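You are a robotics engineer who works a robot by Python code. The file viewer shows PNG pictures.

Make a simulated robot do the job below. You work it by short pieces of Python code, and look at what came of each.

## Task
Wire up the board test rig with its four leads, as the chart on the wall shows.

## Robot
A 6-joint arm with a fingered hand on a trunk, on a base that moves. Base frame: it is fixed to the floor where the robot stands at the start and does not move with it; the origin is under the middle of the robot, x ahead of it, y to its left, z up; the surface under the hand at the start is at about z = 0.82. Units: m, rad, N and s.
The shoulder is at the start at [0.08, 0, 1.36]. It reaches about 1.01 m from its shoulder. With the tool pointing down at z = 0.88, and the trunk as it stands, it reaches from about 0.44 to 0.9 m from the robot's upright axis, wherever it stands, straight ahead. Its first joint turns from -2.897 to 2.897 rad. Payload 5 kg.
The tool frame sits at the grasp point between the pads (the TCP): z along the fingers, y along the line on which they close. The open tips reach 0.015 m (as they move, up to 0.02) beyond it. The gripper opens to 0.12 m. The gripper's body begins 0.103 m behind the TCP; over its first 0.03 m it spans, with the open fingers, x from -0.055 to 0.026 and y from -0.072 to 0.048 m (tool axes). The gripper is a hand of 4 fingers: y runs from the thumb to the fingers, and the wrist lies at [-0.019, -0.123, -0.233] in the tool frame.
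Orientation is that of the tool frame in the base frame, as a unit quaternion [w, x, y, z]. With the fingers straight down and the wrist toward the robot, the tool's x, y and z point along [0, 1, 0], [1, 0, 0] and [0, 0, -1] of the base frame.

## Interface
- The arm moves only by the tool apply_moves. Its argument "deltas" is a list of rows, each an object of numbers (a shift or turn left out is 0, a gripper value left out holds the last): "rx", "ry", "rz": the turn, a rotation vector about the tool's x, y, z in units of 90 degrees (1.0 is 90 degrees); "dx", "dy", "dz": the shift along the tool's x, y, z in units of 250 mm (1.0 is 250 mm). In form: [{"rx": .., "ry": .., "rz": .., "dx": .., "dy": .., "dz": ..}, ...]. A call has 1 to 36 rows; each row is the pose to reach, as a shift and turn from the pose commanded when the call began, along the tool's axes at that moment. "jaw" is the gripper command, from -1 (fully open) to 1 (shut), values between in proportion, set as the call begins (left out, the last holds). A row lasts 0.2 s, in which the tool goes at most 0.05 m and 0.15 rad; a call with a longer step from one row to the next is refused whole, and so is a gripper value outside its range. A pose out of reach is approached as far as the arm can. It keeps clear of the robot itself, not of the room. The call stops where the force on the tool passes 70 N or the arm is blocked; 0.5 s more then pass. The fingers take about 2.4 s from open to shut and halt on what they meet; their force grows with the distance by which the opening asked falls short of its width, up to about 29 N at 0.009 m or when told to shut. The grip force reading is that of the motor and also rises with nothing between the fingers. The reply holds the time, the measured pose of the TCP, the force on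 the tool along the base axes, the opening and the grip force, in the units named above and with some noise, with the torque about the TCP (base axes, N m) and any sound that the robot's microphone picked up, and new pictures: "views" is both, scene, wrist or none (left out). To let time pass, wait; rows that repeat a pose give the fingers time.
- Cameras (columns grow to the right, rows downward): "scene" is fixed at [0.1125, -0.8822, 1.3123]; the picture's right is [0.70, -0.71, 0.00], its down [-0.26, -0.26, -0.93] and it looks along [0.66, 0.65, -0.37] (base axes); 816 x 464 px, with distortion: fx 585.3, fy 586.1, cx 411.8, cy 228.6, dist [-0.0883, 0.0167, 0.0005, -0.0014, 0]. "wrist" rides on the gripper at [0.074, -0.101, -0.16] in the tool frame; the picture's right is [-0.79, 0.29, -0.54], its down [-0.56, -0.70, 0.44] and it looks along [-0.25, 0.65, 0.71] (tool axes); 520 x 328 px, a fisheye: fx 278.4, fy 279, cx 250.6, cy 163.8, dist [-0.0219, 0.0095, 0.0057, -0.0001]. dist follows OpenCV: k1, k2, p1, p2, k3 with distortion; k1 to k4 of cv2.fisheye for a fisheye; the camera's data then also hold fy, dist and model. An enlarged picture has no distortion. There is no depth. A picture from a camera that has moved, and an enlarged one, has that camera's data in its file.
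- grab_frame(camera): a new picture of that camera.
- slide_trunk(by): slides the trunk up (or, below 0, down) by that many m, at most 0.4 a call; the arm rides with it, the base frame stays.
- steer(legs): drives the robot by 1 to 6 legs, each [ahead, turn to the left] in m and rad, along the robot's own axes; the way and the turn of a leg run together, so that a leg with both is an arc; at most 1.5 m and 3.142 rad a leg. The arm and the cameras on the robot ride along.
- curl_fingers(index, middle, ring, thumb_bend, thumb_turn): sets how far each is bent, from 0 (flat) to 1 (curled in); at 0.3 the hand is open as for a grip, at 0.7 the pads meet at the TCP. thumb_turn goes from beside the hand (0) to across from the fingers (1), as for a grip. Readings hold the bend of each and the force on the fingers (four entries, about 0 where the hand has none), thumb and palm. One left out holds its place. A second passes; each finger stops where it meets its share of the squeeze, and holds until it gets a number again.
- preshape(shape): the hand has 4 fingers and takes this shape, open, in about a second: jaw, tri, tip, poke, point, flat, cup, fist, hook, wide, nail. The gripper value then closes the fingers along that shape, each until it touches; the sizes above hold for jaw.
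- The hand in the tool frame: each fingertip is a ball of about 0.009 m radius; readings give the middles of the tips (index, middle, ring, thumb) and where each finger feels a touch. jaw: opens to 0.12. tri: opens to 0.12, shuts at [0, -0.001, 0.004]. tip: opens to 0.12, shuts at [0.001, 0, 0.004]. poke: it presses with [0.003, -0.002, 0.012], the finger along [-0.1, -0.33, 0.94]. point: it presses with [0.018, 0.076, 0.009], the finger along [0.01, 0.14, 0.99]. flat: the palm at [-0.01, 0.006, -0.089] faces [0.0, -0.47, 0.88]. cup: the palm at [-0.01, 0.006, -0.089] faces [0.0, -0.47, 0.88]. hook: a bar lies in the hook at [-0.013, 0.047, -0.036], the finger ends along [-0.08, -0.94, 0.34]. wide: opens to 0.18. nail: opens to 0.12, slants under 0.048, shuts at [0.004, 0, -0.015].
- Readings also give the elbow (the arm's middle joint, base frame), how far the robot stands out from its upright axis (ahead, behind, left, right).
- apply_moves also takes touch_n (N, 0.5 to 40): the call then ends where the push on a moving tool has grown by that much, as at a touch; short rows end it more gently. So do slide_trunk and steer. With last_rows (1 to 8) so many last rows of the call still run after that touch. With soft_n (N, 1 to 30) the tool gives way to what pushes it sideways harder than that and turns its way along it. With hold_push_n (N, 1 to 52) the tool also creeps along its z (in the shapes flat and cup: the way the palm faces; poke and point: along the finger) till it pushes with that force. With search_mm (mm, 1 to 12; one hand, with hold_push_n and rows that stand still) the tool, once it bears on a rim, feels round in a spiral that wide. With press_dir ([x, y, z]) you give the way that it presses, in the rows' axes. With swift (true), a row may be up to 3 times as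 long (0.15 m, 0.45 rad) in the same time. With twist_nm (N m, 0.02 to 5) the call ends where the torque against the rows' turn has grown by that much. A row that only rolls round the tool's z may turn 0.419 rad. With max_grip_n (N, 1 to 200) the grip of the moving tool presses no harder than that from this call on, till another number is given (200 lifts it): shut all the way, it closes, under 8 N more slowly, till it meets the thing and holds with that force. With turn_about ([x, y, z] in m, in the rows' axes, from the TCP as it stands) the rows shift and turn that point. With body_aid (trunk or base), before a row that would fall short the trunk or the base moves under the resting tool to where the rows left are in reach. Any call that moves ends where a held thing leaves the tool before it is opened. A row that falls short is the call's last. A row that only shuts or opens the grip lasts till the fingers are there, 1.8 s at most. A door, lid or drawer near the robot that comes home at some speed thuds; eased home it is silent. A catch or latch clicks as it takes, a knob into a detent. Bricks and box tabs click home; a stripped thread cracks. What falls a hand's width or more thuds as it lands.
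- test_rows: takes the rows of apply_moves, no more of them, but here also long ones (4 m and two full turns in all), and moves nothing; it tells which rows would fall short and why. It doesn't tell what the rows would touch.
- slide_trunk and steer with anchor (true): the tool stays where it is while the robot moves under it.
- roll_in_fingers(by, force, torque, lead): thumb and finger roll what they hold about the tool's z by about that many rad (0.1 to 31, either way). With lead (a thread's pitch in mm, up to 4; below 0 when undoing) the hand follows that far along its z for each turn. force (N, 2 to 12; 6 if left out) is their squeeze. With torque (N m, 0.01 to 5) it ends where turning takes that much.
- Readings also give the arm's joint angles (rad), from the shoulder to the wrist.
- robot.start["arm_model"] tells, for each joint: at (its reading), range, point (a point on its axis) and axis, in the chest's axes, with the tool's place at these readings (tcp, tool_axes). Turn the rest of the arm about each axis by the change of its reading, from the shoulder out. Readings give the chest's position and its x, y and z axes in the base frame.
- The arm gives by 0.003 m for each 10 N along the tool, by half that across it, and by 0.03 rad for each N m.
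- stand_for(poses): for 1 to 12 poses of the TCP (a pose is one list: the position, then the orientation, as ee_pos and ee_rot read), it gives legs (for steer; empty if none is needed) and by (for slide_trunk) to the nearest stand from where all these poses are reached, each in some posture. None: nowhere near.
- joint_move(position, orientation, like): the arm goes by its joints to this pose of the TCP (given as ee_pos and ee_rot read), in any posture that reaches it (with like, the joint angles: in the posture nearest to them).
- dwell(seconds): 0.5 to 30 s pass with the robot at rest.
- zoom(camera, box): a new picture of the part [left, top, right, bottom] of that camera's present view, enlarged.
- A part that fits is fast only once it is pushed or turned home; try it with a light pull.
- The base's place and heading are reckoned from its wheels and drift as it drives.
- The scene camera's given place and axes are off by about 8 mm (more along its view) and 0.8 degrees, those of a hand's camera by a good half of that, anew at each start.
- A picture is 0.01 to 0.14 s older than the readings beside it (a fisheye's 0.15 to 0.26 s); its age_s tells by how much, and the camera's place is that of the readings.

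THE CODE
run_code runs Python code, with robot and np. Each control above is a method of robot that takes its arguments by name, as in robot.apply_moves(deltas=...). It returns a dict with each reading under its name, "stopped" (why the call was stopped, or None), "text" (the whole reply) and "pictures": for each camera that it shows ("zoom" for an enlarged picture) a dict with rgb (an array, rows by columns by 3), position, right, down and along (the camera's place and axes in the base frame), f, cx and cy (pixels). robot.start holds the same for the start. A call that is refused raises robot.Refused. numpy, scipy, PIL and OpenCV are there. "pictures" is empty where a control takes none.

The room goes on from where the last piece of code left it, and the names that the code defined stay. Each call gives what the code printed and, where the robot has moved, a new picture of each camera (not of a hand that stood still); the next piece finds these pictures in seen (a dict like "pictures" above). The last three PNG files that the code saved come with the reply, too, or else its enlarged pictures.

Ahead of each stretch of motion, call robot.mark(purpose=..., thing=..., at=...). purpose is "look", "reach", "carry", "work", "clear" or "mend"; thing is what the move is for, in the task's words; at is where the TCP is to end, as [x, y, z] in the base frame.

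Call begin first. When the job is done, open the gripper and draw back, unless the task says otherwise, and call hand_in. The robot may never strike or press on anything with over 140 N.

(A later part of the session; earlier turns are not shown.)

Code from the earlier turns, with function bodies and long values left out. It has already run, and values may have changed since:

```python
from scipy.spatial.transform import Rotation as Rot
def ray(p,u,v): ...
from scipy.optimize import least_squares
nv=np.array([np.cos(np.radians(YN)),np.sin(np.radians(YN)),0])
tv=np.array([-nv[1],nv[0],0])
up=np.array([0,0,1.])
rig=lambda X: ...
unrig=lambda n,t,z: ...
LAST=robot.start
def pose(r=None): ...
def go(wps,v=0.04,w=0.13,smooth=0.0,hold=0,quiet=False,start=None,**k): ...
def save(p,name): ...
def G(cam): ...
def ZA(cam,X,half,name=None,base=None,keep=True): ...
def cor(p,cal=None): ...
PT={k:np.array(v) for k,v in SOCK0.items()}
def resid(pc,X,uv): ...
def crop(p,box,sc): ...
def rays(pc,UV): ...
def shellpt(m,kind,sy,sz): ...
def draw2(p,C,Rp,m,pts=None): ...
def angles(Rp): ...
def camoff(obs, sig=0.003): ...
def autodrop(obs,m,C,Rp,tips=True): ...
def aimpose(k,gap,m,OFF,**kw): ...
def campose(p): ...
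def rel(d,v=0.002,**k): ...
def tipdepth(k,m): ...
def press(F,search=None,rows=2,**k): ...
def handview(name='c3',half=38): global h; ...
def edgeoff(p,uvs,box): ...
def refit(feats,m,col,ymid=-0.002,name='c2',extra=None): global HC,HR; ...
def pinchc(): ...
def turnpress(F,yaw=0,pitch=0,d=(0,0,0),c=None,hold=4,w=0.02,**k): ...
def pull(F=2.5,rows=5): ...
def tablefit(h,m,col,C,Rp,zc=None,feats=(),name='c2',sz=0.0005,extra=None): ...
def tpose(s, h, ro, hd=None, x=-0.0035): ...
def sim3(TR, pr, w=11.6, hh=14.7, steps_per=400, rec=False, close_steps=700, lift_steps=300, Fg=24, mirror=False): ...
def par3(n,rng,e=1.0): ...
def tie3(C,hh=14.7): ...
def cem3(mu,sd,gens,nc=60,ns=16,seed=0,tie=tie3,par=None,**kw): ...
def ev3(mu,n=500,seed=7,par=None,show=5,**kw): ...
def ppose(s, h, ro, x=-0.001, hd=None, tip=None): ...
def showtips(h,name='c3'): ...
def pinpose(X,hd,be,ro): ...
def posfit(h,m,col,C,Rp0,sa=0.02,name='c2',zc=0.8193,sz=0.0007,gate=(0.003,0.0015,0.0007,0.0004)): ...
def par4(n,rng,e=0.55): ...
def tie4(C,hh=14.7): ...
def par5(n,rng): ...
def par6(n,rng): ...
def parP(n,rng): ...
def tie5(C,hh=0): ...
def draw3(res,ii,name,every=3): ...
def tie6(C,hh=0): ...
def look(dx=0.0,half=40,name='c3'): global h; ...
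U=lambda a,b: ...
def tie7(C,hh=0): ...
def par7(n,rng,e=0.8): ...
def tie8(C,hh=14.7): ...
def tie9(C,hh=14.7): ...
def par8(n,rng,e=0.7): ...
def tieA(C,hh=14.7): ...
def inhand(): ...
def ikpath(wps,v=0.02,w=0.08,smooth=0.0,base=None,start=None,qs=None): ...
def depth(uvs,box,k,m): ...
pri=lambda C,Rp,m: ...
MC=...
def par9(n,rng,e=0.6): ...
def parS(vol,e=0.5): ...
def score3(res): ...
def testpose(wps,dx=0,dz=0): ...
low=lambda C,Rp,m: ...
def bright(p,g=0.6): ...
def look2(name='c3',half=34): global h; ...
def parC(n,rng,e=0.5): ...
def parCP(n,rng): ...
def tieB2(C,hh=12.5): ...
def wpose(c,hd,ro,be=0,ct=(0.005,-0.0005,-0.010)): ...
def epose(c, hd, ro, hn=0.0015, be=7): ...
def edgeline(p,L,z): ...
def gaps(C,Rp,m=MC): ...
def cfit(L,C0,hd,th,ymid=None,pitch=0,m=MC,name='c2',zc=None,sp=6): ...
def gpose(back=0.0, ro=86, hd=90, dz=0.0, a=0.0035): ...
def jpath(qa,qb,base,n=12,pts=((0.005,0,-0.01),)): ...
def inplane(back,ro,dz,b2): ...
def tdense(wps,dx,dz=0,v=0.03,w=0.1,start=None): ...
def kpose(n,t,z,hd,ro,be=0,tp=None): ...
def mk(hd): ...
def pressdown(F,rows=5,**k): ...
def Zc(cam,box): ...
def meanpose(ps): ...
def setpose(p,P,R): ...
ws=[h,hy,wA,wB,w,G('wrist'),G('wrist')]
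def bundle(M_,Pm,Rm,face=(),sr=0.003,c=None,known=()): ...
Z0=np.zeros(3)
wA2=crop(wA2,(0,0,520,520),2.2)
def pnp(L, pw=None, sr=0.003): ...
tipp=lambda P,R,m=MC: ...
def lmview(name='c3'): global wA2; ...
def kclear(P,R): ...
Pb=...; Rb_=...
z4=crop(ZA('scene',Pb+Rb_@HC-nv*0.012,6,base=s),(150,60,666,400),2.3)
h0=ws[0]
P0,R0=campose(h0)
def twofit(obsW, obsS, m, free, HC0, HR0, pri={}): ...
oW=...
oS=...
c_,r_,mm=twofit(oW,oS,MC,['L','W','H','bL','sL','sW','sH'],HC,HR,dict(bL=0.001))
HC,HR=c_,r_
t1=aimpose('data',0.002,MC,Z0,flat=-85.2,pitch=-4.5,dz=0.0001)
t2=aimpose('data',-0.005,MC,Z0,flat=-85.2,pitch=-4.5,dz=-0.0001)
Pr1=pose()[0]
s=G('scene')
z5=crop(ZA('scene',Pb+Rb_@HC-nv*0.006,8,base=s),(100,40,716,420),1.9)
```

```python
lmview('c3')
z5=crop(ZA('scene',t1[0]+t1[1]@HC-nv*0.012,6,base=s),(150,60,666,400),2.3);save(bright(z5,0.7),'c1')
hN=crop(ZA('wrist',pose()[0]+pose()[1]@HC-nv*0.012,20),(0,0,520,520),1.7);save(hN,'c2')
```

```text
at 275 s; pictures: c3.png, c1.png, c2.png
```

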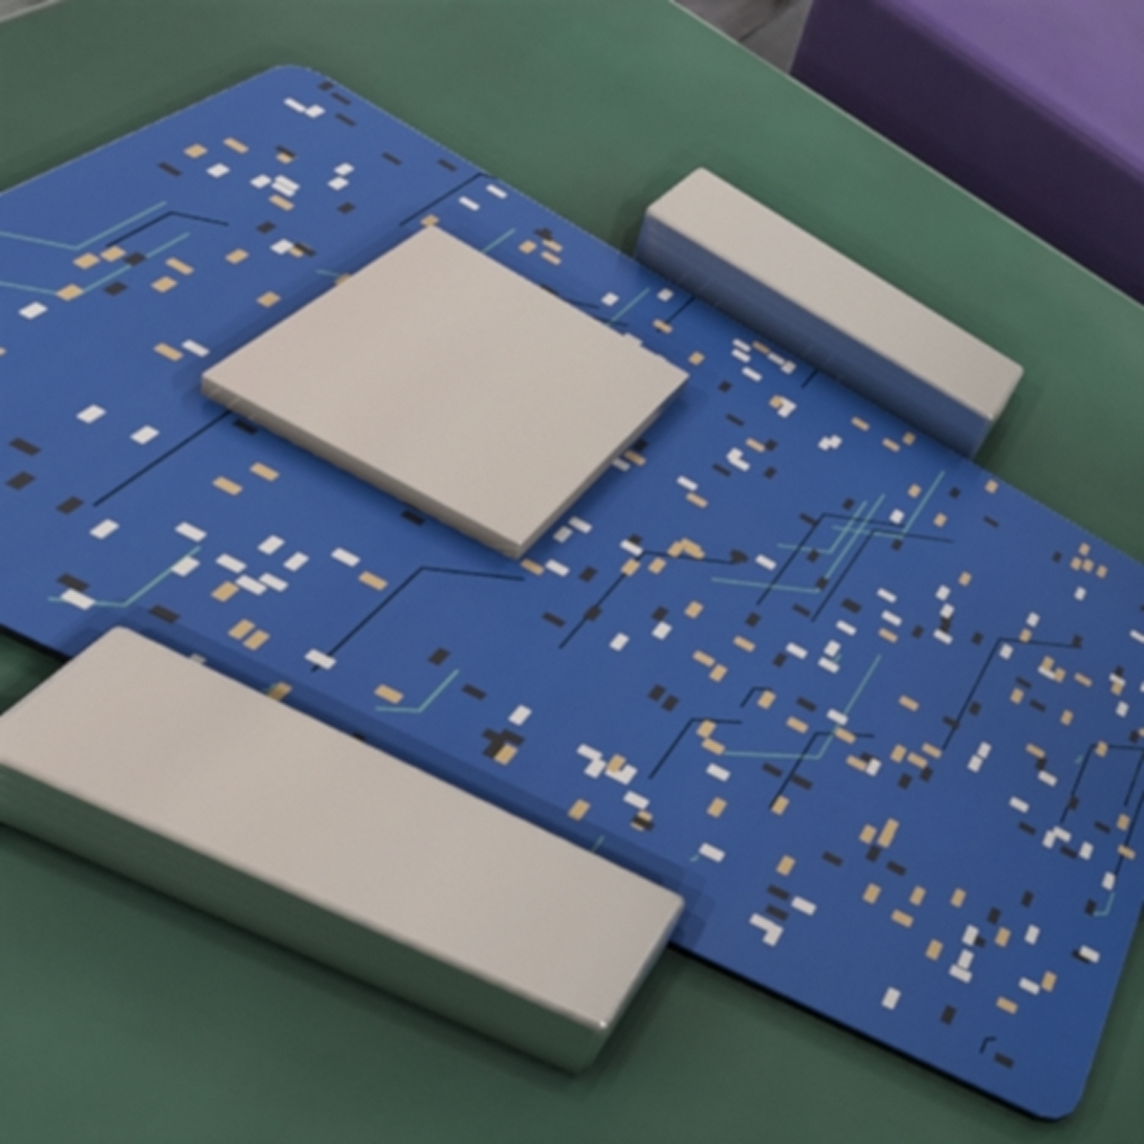

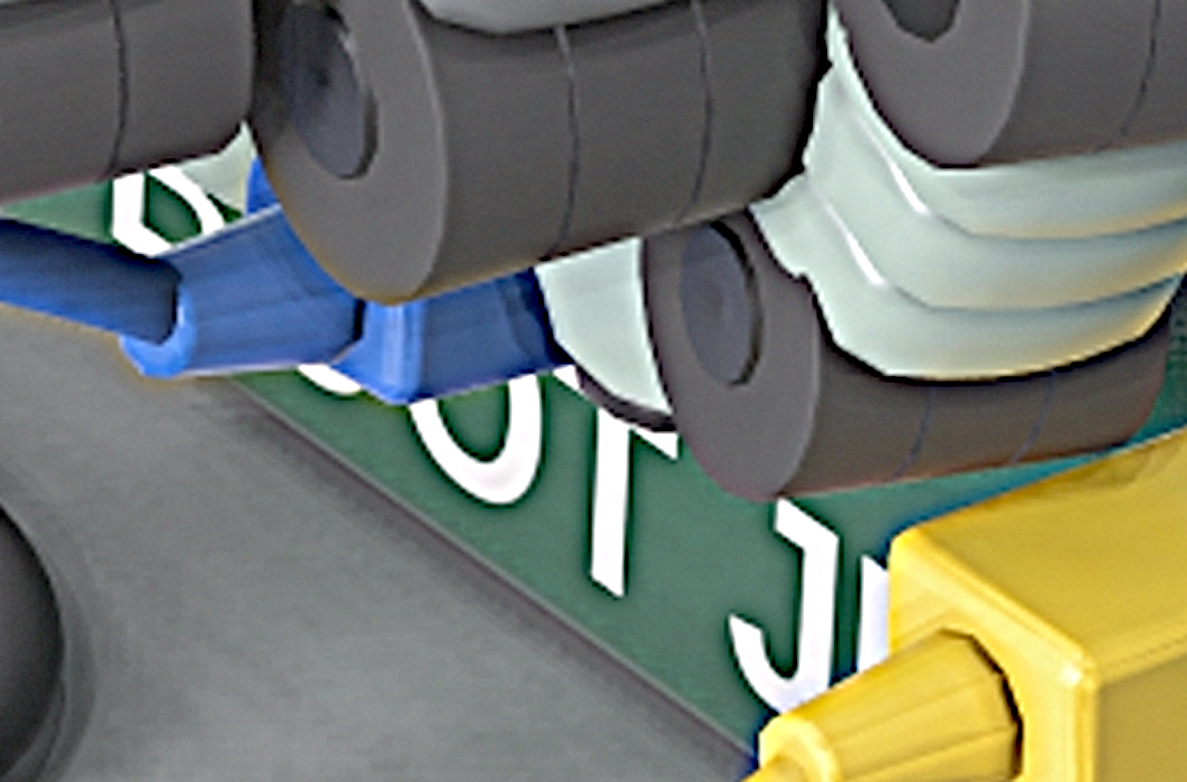

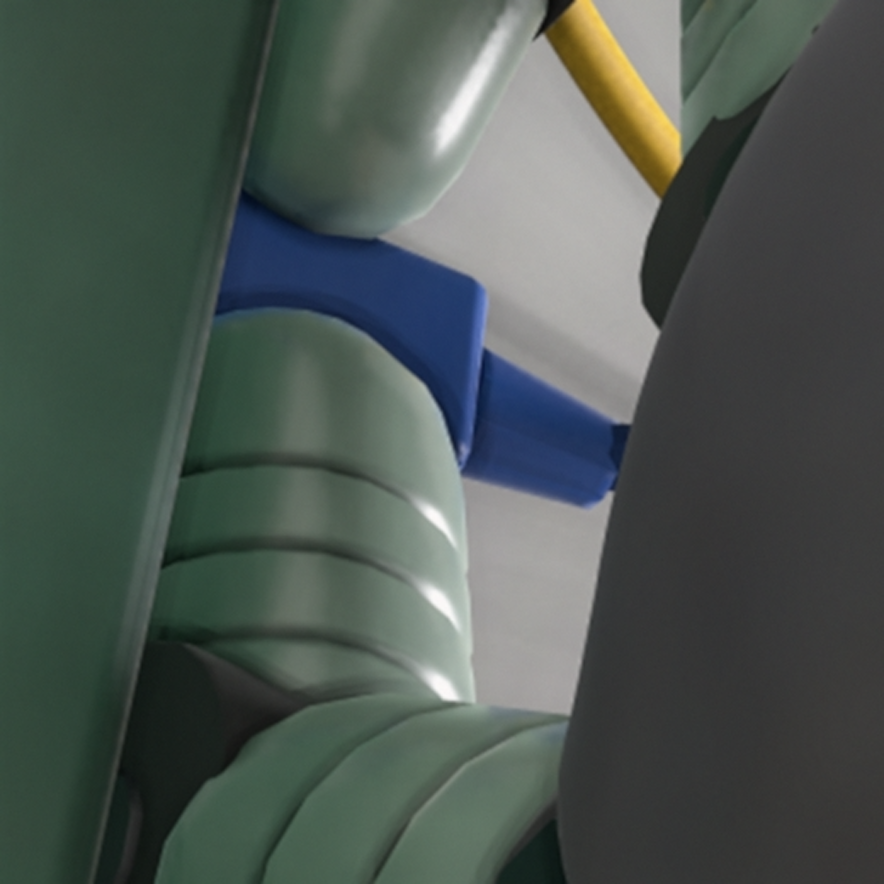

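```python
Pb,Rb_=pnp([('chipLF',wA2,(519,544)),('chipLB',wA2,(202,376)),('chipRB',wA2,(429,226)),('chipRF',wA2,(690,375)),('lcLF',wA2,(603,1026)),('lcRF',wA2,(685,899)),('rcLF',wA2,(993,419)),('rcRF',wA2,(1024,370)),('rcRB',wA2,(700,167)),('rcLB',wA2,(647,207))])
print('with old grip: tip rel socket',(tipp(Pb,Rb_)-rig(PT['data']))*1000,angles(Rb_@HR),kclear(Pb,Rb_))
Pn,Rn=campose(hN)
oW=[(hN,Pn,Rn,[('c',(-1,1,-1),(485,285),2e-4),('c',(-1,-1,-1),(461,462),4e-4),('e',(1,1,-1),(385,240),1e-4),('e',(1,1,-1),(472,276),1e-4),('e',(1,1,-1),(246,190),3e-4),('boot',1,(602,466),2e-4),('boot',0,(474,410),3e-4)])]
oS=[(z5,Pb,Rb_,[('c',(-1,1,1),(400,402),3e-4),('c',(-1,-1,-1),(256,160),4e-4),('e',(1,1,1),(425,399),1e-4),('e',(1,1,1),(568,365),1e-4),('boot',1,(152,313),2e-4),('boot',0,(318,283),3e-4)])]
c_,r_,_=twofit(oW,oS,MC,[],HC,HR)
HC1,HR1=HC.copy(),HR.copy();HC,HR=c_,r_;inhand()
print('tip rel socket',(tipp(Pb,Rb_)-rig(PT['data']))*1000,angles(Rb_@HR))
save(draw2(z5,Pb+Rb_@HC,Rb_@HR,MC),'c1');save(draw2(hN,Pn+Rn@HC,Rn@HR,MC),'c2')
```

```text
off(rig) mm [-1.24 -5.3  -0.23] rot [-0.04 -0.09  0.01] sd [0.15 0.41 0.38] res [ 0.1 -0.3 -0.4 -0.1  1.7 -0.7 -0.9  0.   0.6  0.7 -0.2  0.3 -1.  -0.4 -0.3 -0.1  0.7 -0.5 -0.2  1.1]
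with old grip: tip rel socket [0.4845 0.1265 0.1453] yaw(rig) -0.1 pitch -4.5 left side up 4.6 9.4
{} sd [0.12 0.13 0.15] [2.  0.6 0.6] res [ 0.8  0.1  0.6 -0.4 -0.5  0.1  0.8  0.3 -1.4 -4.3 -1.5 -1.2 -0.1 -0.6 -0.2 -0.7  0.4 -1.1  0.9 -0.6 -0.3]
HC [  2.1  -0.7 -10.1] in-hand yaw(left) 6.5 lean 10.4 alpha 93.3
tip rel socket [-0.6911  1.5843 -1.1599] yaw(rig) 2.3 pitch -6.8 left side up 3.9
at 275 s; pictures: c1.png, c2.png
```

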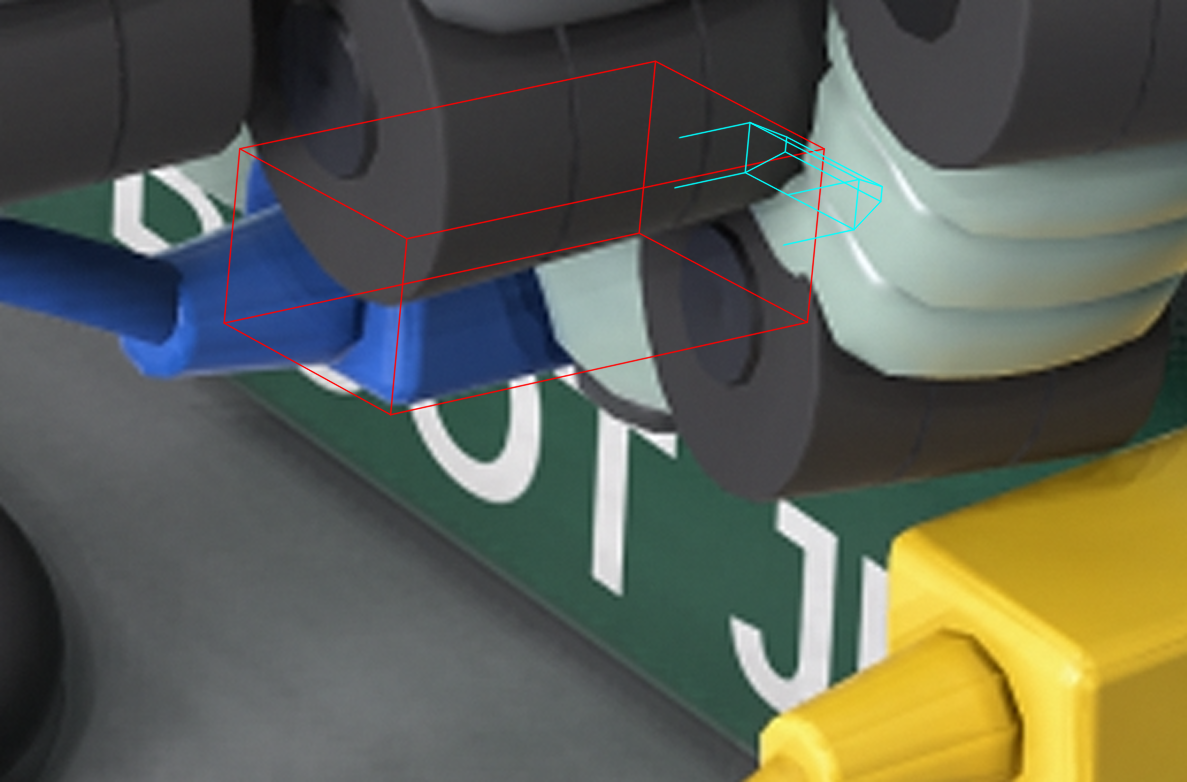

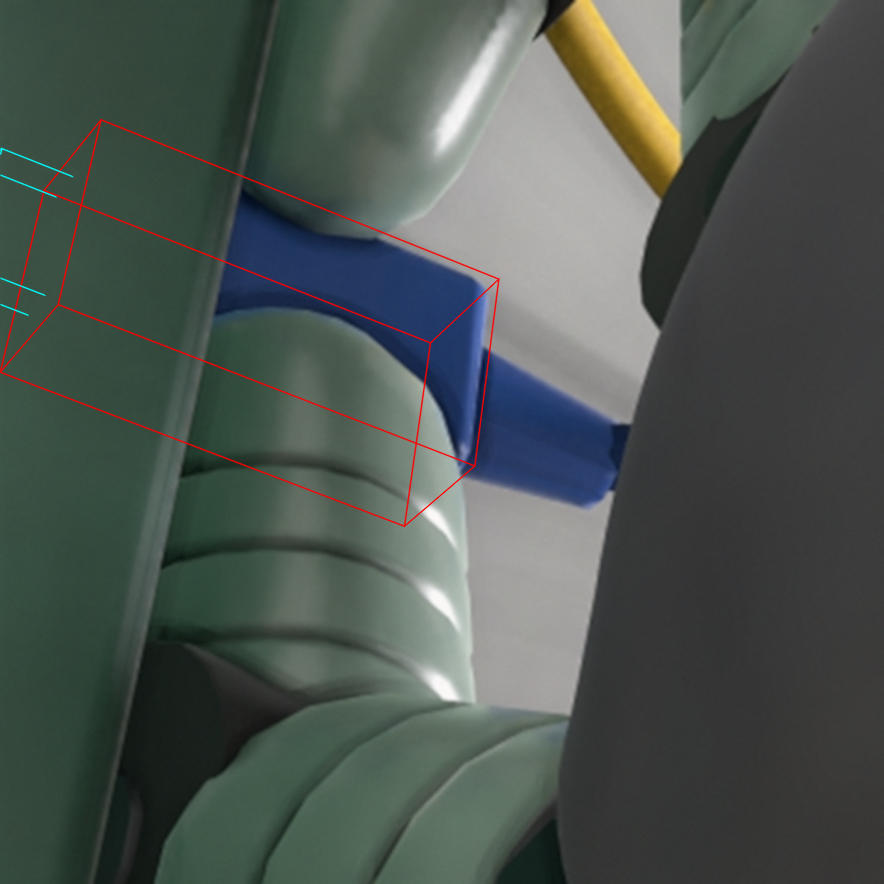

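```python
oW=[(hN,Pn,Rn,[o for o in oW[0][3] if o[2]!=(246,190)])]
HC,HR,_=twofit(oW,oS,MC,[],HC,HR);inhand()
print('tip rel socket',(tipp(Pb,Rb_)-rig(PT['data']))*1000,angles(Rb_@HR),LAST['fingertips'][::3])
```

```text
{} sd [0.12 0.14 0.16] [2.  0.6 0.6] res [ 0.9  0.1  0.5 -0.4 -0.2  0.2  0.2 -1.2 -4.4 -1.5 -1.2 -0.1 -0.5 -0.2 -0.7  0.4 -1.2  0.9 -0.5 -0.4]
HC [  2.1  -0.6 -10.1] in-hand yaw(left) 6.2 lean 10.3 alpha 93.3
tip rel socket [-0.6623  1.463  -1.0731] yaw(rig) 2.1 pitch -6.6 left side up 3.8 [[0.0054, 0.0121, -0.0149], [0.0017, -0.0158, -0.0173]]
at 275 s; pictures: none, as the robot has not moved
```

```python
t1=aimpose('data',0.001,MC,Z0,flat=-85.5,pitch=-5,dz=0.0001,dt=-0.0001);t2=aimpose('data',-0.005,MC,Z0,flat=-85.5,pitch=-5,dz=-0.0002,dt=-0.0001)
print(kclear(*t1),kclear(*t2))
r=go([t1],v=0.001,w=0.03,start=(Pb,Rb_),hold=1);Pr1=pose()[0]
r=go([t2],v=0.0012,start=t1,touch_n=4,hold=1)
print('moved',(rig(pose()[0])-rig(Pr1))*1000,LAST['finger forces'],LAST['touch'])
def sidev(ref,name='c1'):
    global z5
    s=G('scene');z5=crop(ZA('scene',ref[0]+ref[1]@HC-nv*0.010,6,base=s),(150,60,666,400),2.3);save(draw2(z5,ref[0]+ref[1]@HC,ref[1]@HR,MC),name)
sidev(aimpose('data',0,MC,Z0,flat=-85.5,pitch=-5))
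```

```text
9.8 9.6
t 276.1 stop None rig [ 0.8181 -0.187   0.8489] F(rig) [-3.4  0.4  0.2] M [0.02, -0.04, 0.06] open 0.0076 grip 13.7 q [0.333, 0.735, 0.0, 0.967, -0.77, -1.571, 1.527]
   > touch: [[0.0008, 0.0061, -0.0093], -, -, [0.0024, -0.0067, -0.0122]]
   > joints allow a turn about the tool's z of: [0.349, -2.967]
t 277.6 stop stopped in row 5: the force on the tool changed by as much as was asked; the commanded pose now lies on the row's line, as far along as the tool got rig [ 0.8184 -0.1871  0.8487] F(rig) [-3.3  0.3  0. ] M [0.0, -0.08, 0.04] open 0.0082 grip 14.0 q [0.333, 0.735, 0.0, 0.965, -0.771, -1.567, 1.529]
   > touch: [[0.002, 0.006, -0.0126], -, -, [0.0021, -0.007, -0.0136]]
   > joints allow a turn about the tool's z of: [0.349, -2.967]
   > stopped in row 5: the force on the tool changed by as much as was asked; the commanded pose now lies on the row's line, as far along as the tool got
moved [ 0.3371 -0.128  -0.2   ] [10.9, 0.0, 0.0, 0.1, 11.7, 0.0] [[0.002, 0.006, -0.0126], None, None, [0.0021, -0.007, -0.0136]]
at 278 s; pictures: scene, wrist, c1.png
```

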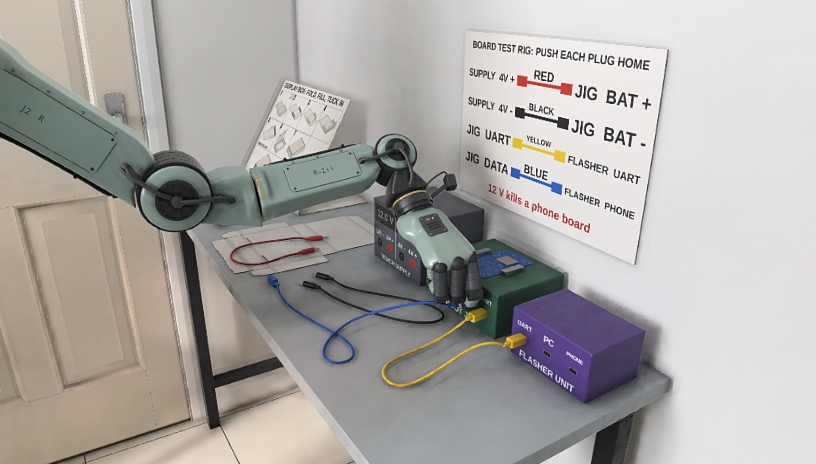

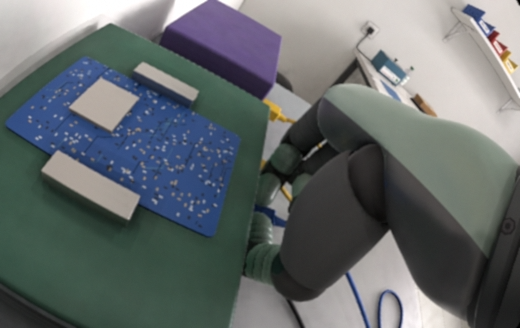

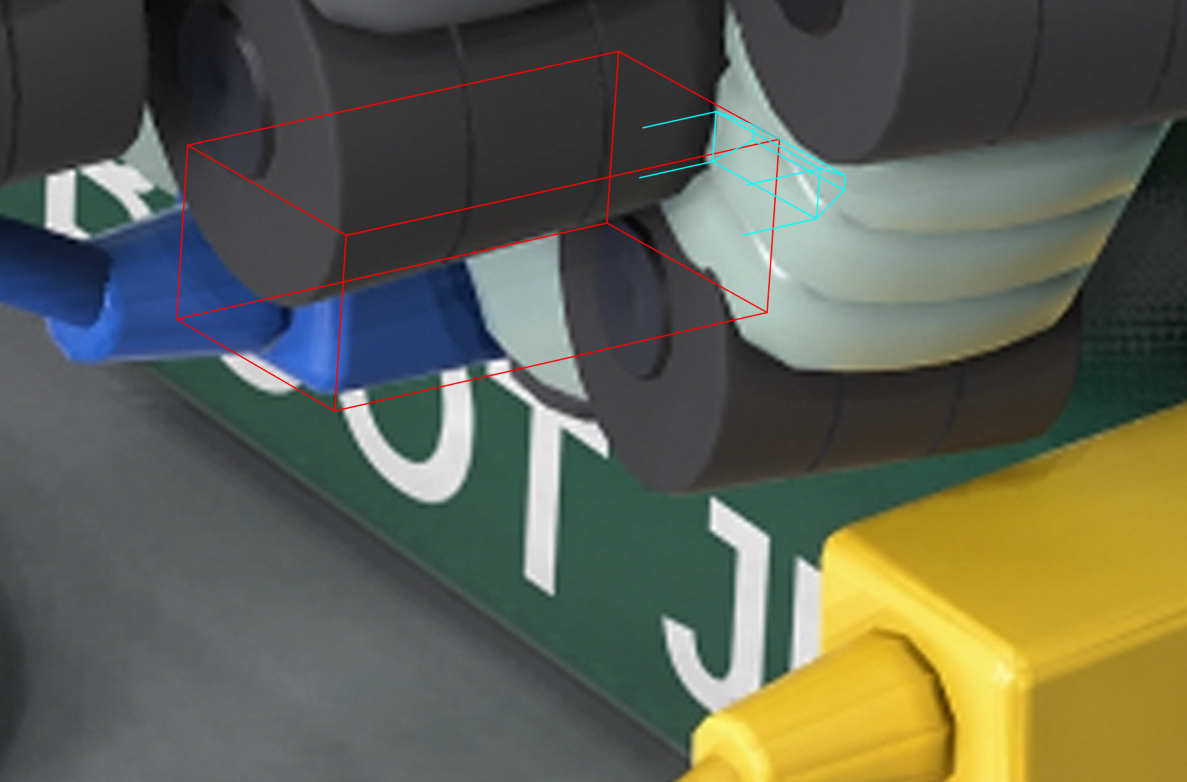

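```python
r=rel(-nv*0.003,v=0.0015,hold=2)
lmview('c3')
s=G('scene');z5=crop(ZA('scene',t1[0]+t1[1]@HC-nv*0.013,6,base=s),(150,60,666,400),2.3);save(bright(z5,0.7),'c1')
hN=crop(ZA('wrist',pose()[0]+pose()[1]@HC-nv*0.010,20),(0,0,520,520),1.7);save(hN,'c2')
```

```text
t 279.0 stop None rig [ 0.8175 -0.1887  0.8497] F(rig) [-0.6 -0.4  0.4] M [-0.02, 0.0, 0.01] open 0.008 grip 14.0 q [0.335, 0.728, 0.0, 0.979, -0.771, -1.574, 1.522]
   > mean force: [0.11, 0.79, 0.11]
   > touch: [[0.0033, 0.0062, -0.0114], -, -, [0.0028, -0.0071, -0.0125]]
   > joints allow a turn about the tool's z of: [0.349, -2.967]
at 279 s; pictures: scene, wrist, c3.png, c1.png, c2.png
```

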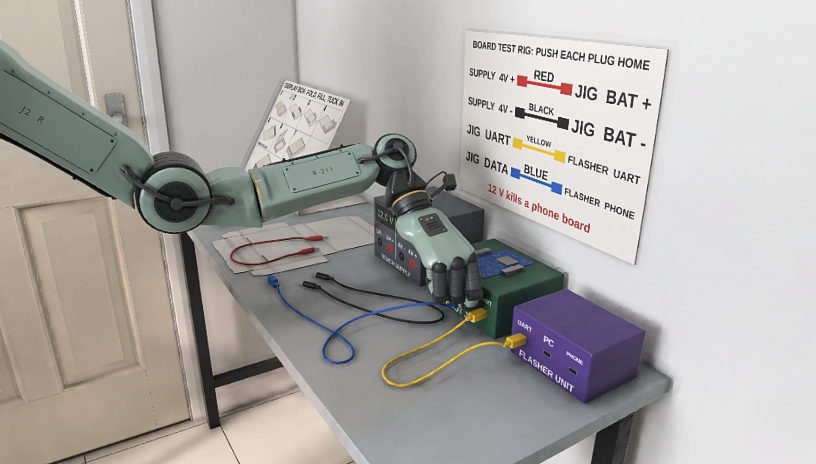

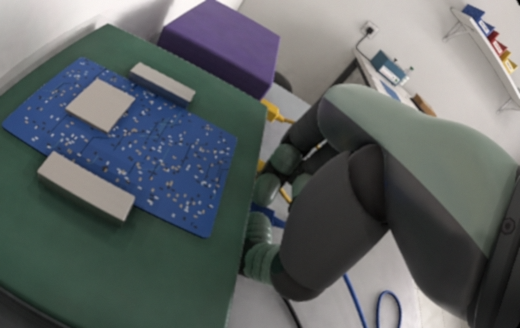

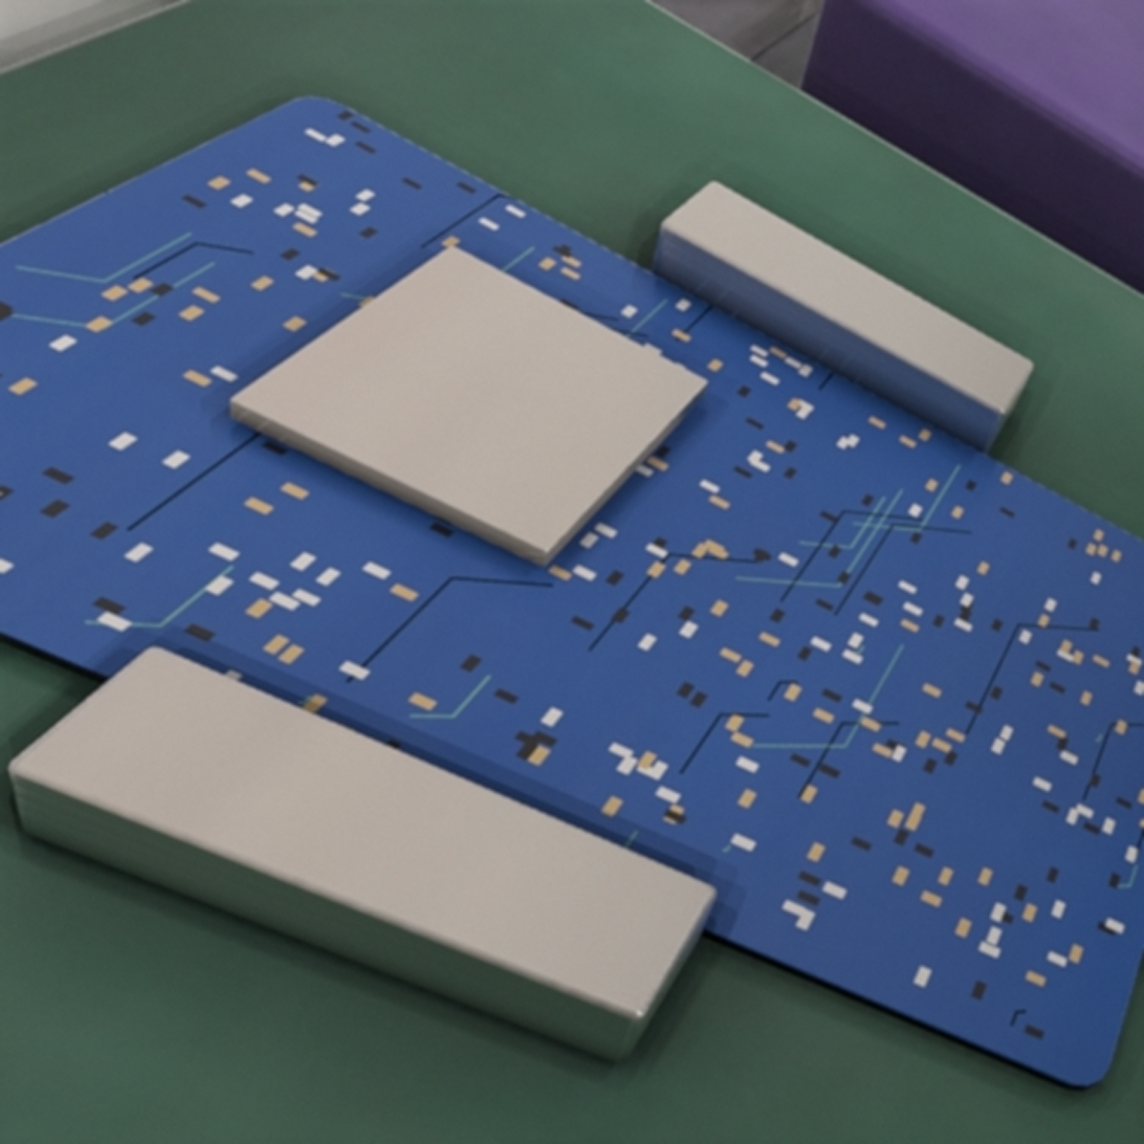

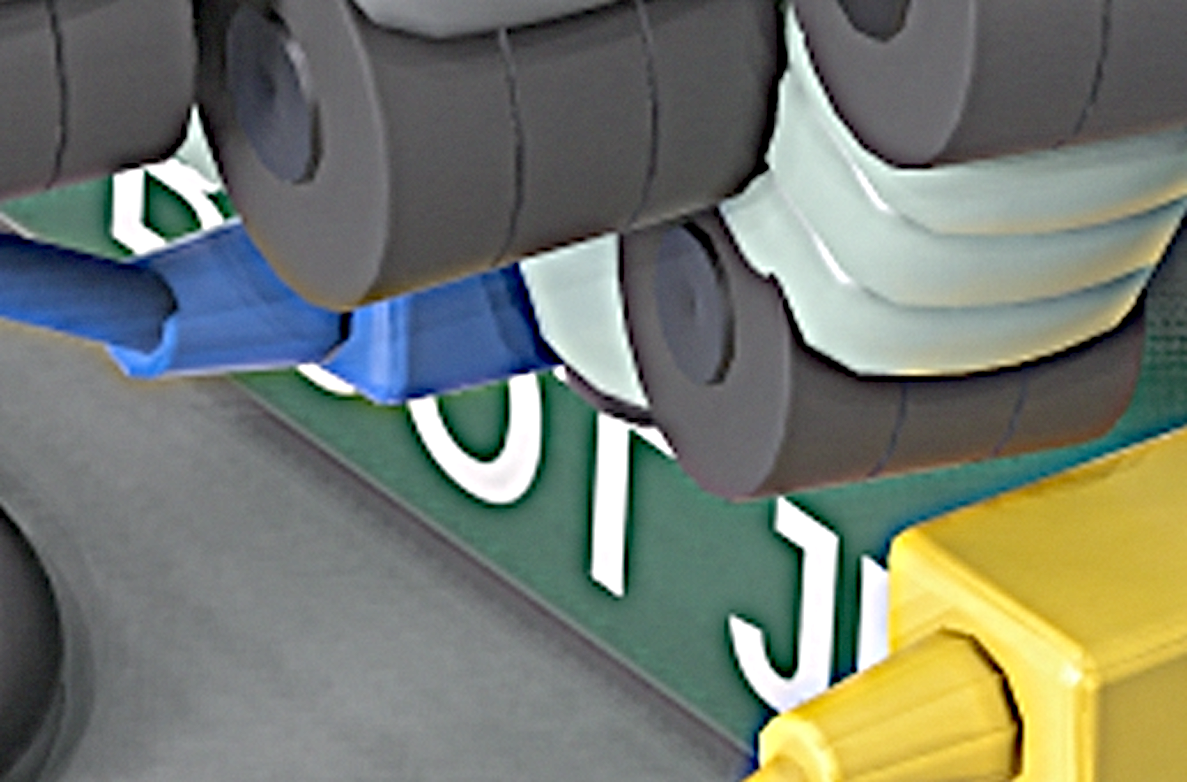

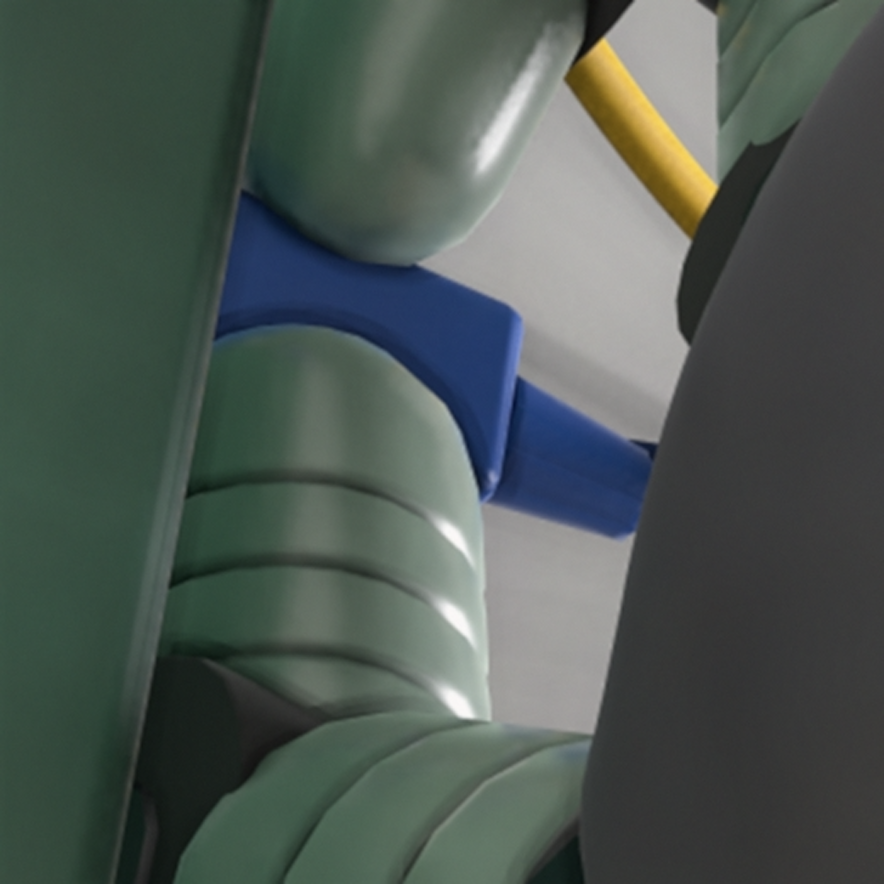

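```python
Pb,Rb_=pnp([('chipLF',wA2,(545,551)),('chipLB',wA2,(231,401)),('chipRB',wA2,(451,246)),('chipRF',wA2,(709,382)),('lcLF',wA2,(640,1016)),('lcRF',wA2,(718,888)),('rcLF',wA2,(1003,412)),('rcRF',wA2,(1034,365)),('rcRB',wA2,(713,180)),('rcLB',wA2,(661,221))])
print('with old grip: tip rel socket',(tipp(Pb,Rb_)-rig(PT['data']))*1000,angles(Rb_@HR),kclear(Pb,Rb_))
Pn,Rn=campose(hN)
oW=[(hN,Pn,Rn,[('c',(-1,1,-1),(521,312),2e-4),('c',(-1,-1,-1),(490,492),3e-4),('e',(1,1,-1),(420,265),1e-4),('e',(1,1,-1),(508,304),1e-4),('e',(1,1,-1),(243,188),2e-4),('boot',1,(640,494),3e-4)])]
oS=[(z5,Pb,Rb_,[('c',(-1,1,1),(386,403),3e-4),('e',(1,1,1),(410,400),1e-4),('e',(1,1,1),(555,366),1e-4),('boot',1,(137,317),2e-4),('boot',0,(303,286),3e-4)])]
HC,HR,_=twofit(oW,oS,MC,[],HC,HR);inhand()
print('tip rel socket',(tipp(Pb,Rb_)-rig(PT['data']))*1000,angles(Rb_@HR),LAST['fingertips'][::3])
save(draw2(z5,Pb+Rb_@HC,Rb_@HR,MC),'c1');save(draw2(hN,Pn+Rn@HC,Rn@HR,MC),'c2')
```

```text
off(rig) mm [-0.09 -4.96 -0.25] rot [-0.03 -0.01  0.  ] sd [0.15 0.41 0.38] res [ 0.5 -0.2 -0.5 -0.2  1.  -0.1 -0.9 -0.2  0.6  0.2 -0.6  0.4 -0.  -0.1 -0.4 -0.6  0.3 -0.2  0.1  1.1]
with old grip: tip rel socket [-1.8904  0.1734  0.0954] yaw(rig) 0.4 pitch -5.2 left side up 4.6 10.0
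{} sd [0.14 0.14 0.16] [2.1 0.6 0.6] res [-0.3 -0.3 -0.4 -0.8 -0.1  0.7 -0.5 -1.8 -1.  -0.7 -0.3 -0.9  0.4 -1.9  1.1  0.1 -0.2]
HC [ 2.6 -0.4 -9.9] in-hand yaw(left) 5.1 lean 10.4 alpha 90.1
tip rel socket [-1.4532 -0.4683 -0.0731] yaw(rig) -0.7 pitch -5.2 left side up 7.8 [[0.0054, 0.0121, -0.0149], [0.003, -0.0146, -0.0168]]
at 279 s; pictures: c1.png, c2.png
```

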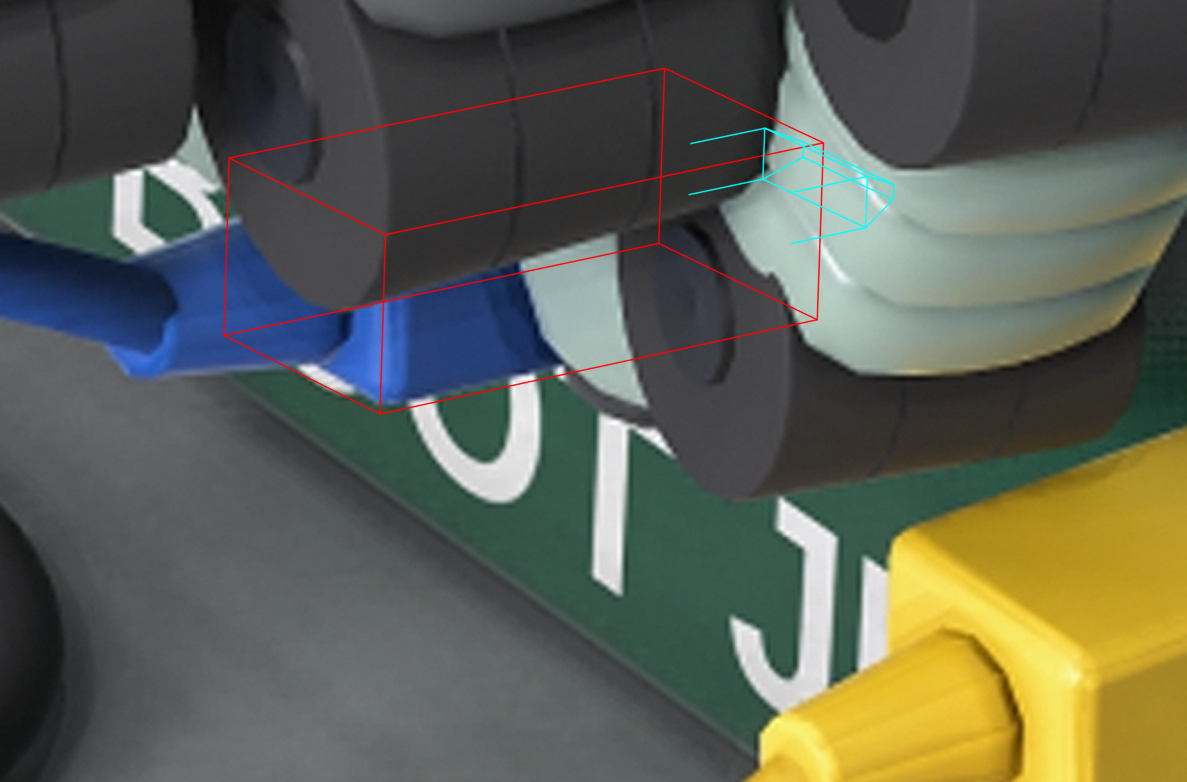

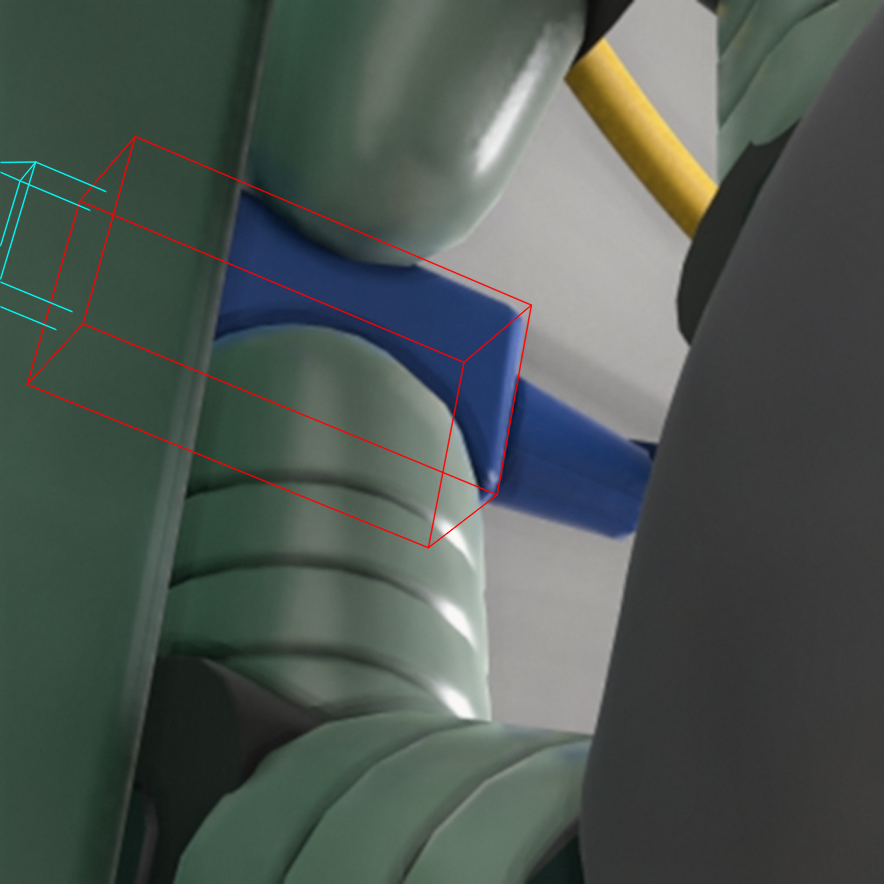

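```python
r=rel(nv*0.0045+tv*0.0002,v=0.001,touch_n=5,hold=0)
print(LAST['finger forces'],LAST['touch'])
sidev(aimpose('data',0,MC,Z0,flat=-82.2,pitch=-5.2))
```

```text
t 281.3 stop stopped in row 7: the force on the tool changed by as much as was asked; the commanded pose now lies on the row's line, as far along as the tool got rig [ 0.8187 -0.1878  0.8501] F(rig) [-2.3 -0.   0.6] M [0.0, -0.07, -0.01] open 0.0068 grip 14.2 q [0.335, 0.735, 0.0, 0.969, -0.771, -1.569, 1.527]
   > touch: [[0.0038, 0.0061, -0.0123], -, -, [0.0027, -0.0078, -0.0133]]
   > joints allow a turn about the tool's z of: [0.349, -2.967]
   > stopped in row 7: the force on the tool changed by as much as was asked; the commanded pose now lies on the row's line, as far along as the tool got
[10.8, 0.0, 0.1, 0.0, 10.9, 0.0] [[0.0038, 0.0061, -0.0123], None, None, [0.0027, -0.0078, -0.0133]]
at 281 s; pictures: scene, wrist, c1.png
```

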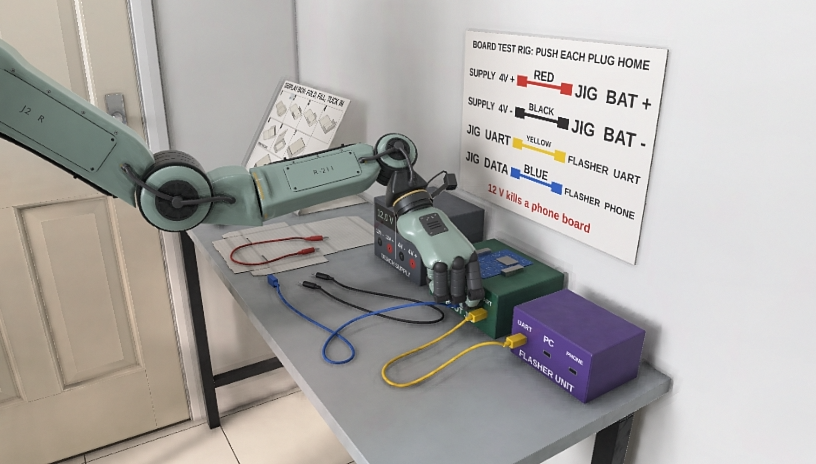

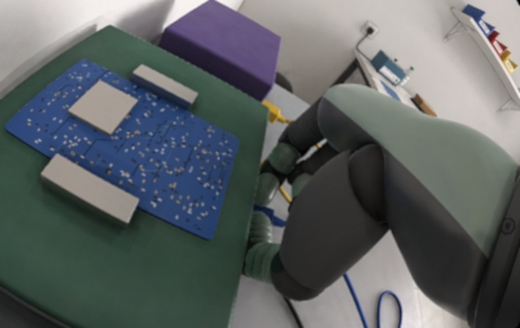

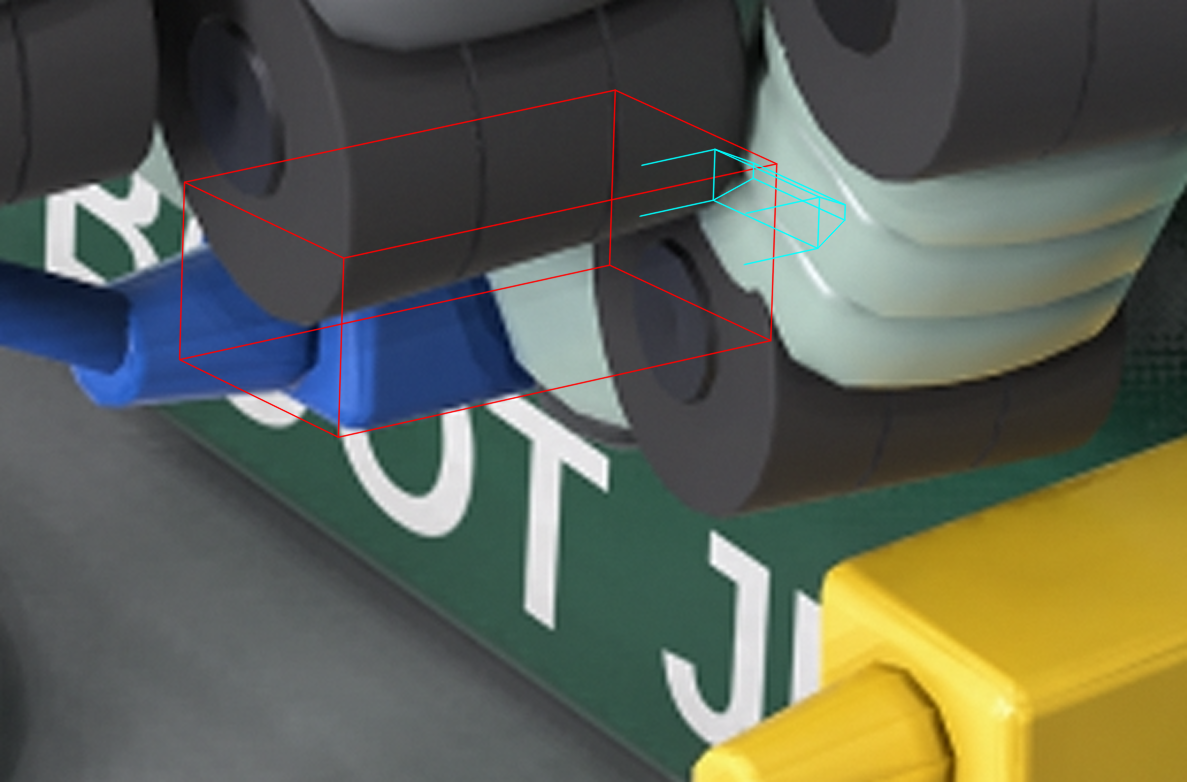

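```python
def tpress(F,roll=0,pitch=0,yaw=0,d=(0,0,0),hold=4,lever=0.019,**k):
    # press along +n while turning about the plug's tip; roll + = thumb down
    P,R=pose();c=P+R@(HC+HR[:,0]*lever)
    Q=Rot.from_rotvec(up*np.radians(yaw)-tv*np.radians(pitch)-nv*np.radians(roll)).as_matrix()
    r=go([(c+Q@(P-c)+unrig(*d),Q@R)],v=0.002,w=0.012,hold=hold,hold_push_n=F,press_dir=[float(x) for x in R.T@nv],**k)
    print('moved',((rig(pose()[0])-rig(P))*1000).round(1),r['finger forces'],r['fingertips'][::3],r['touch']);return r
r=tpress(9,roll=-2,hold=4,max_grip_n=16)
sidev(aimpose('data',0,MC,Z0,flat=-86,pitch=-3))
```

```text
t 283.3 stop None rig [ 0.8216 -0.1896  0.8513] F(rig) [-9.2  0.2  2.4] M [-0.03, -0.08, 0.03] open 0.0054 grip 16.5 q [0.346, 0.75, 0.0, 0.953, -0.733, -1.569, 1.524]
   > mean force: [-7.32, 2.34, 2.0]
   > touch: [[0.0035, 0.0058, -0.0123], -, -, [0.0041, -0.007, -0.0124]]
   > joints allow a turn about the tool's z of: [0.349, -2.793]
moved [ 2.9 -1.8  1.2] [13.5, 0.0, 0.0, 0.0, 14.3, 0.1] [[0.0053, 0.0121, -0.0143], [0.0013, -0.0138, -0.0168]] [[0.0035, 0.0058, -0.0123], None, None, [0.0041, -0.007, -0.0124]]
at 283 s; pictures: scene, wrist, c1.png
```

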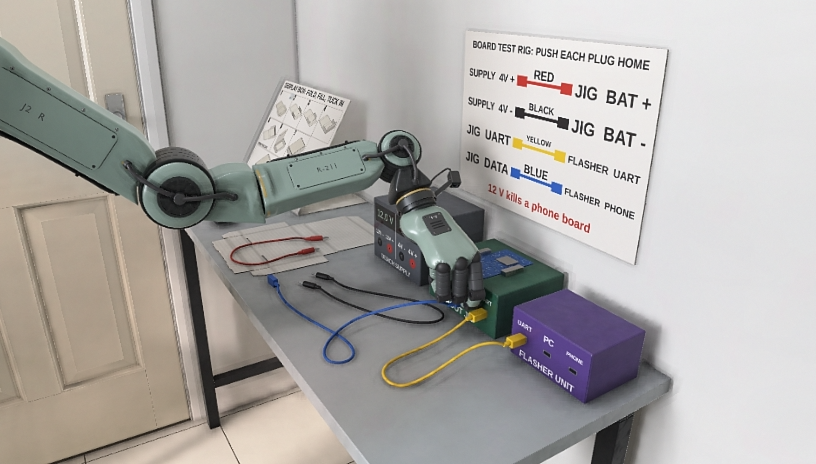

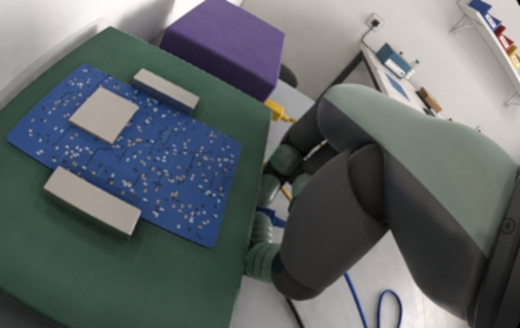

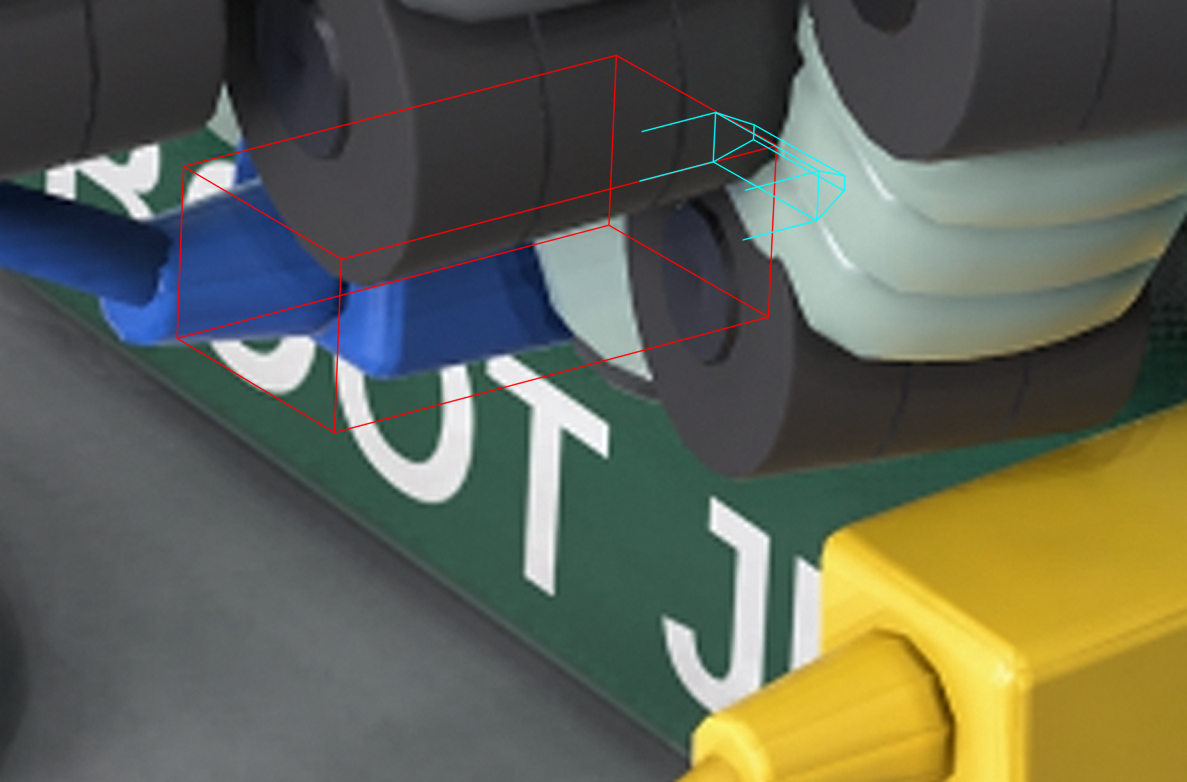

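```python
lmview('c3')
s=G('scene');z5=crop(ZA('scene',t1[0]+t1[1]@HC-nv*0.011,6,base=s),(150,60,666,400),2.3);save(bright(z5,0.7),'c1')
hN=crop(ZA('wrist',pose()[0]+pose()[1]@HC-nv*0.010,20),(0,0,520,520),1.7);save(hN,'c2')
```

```text
at 283 s; pictures: c3.png, c1.png, c2.png
```

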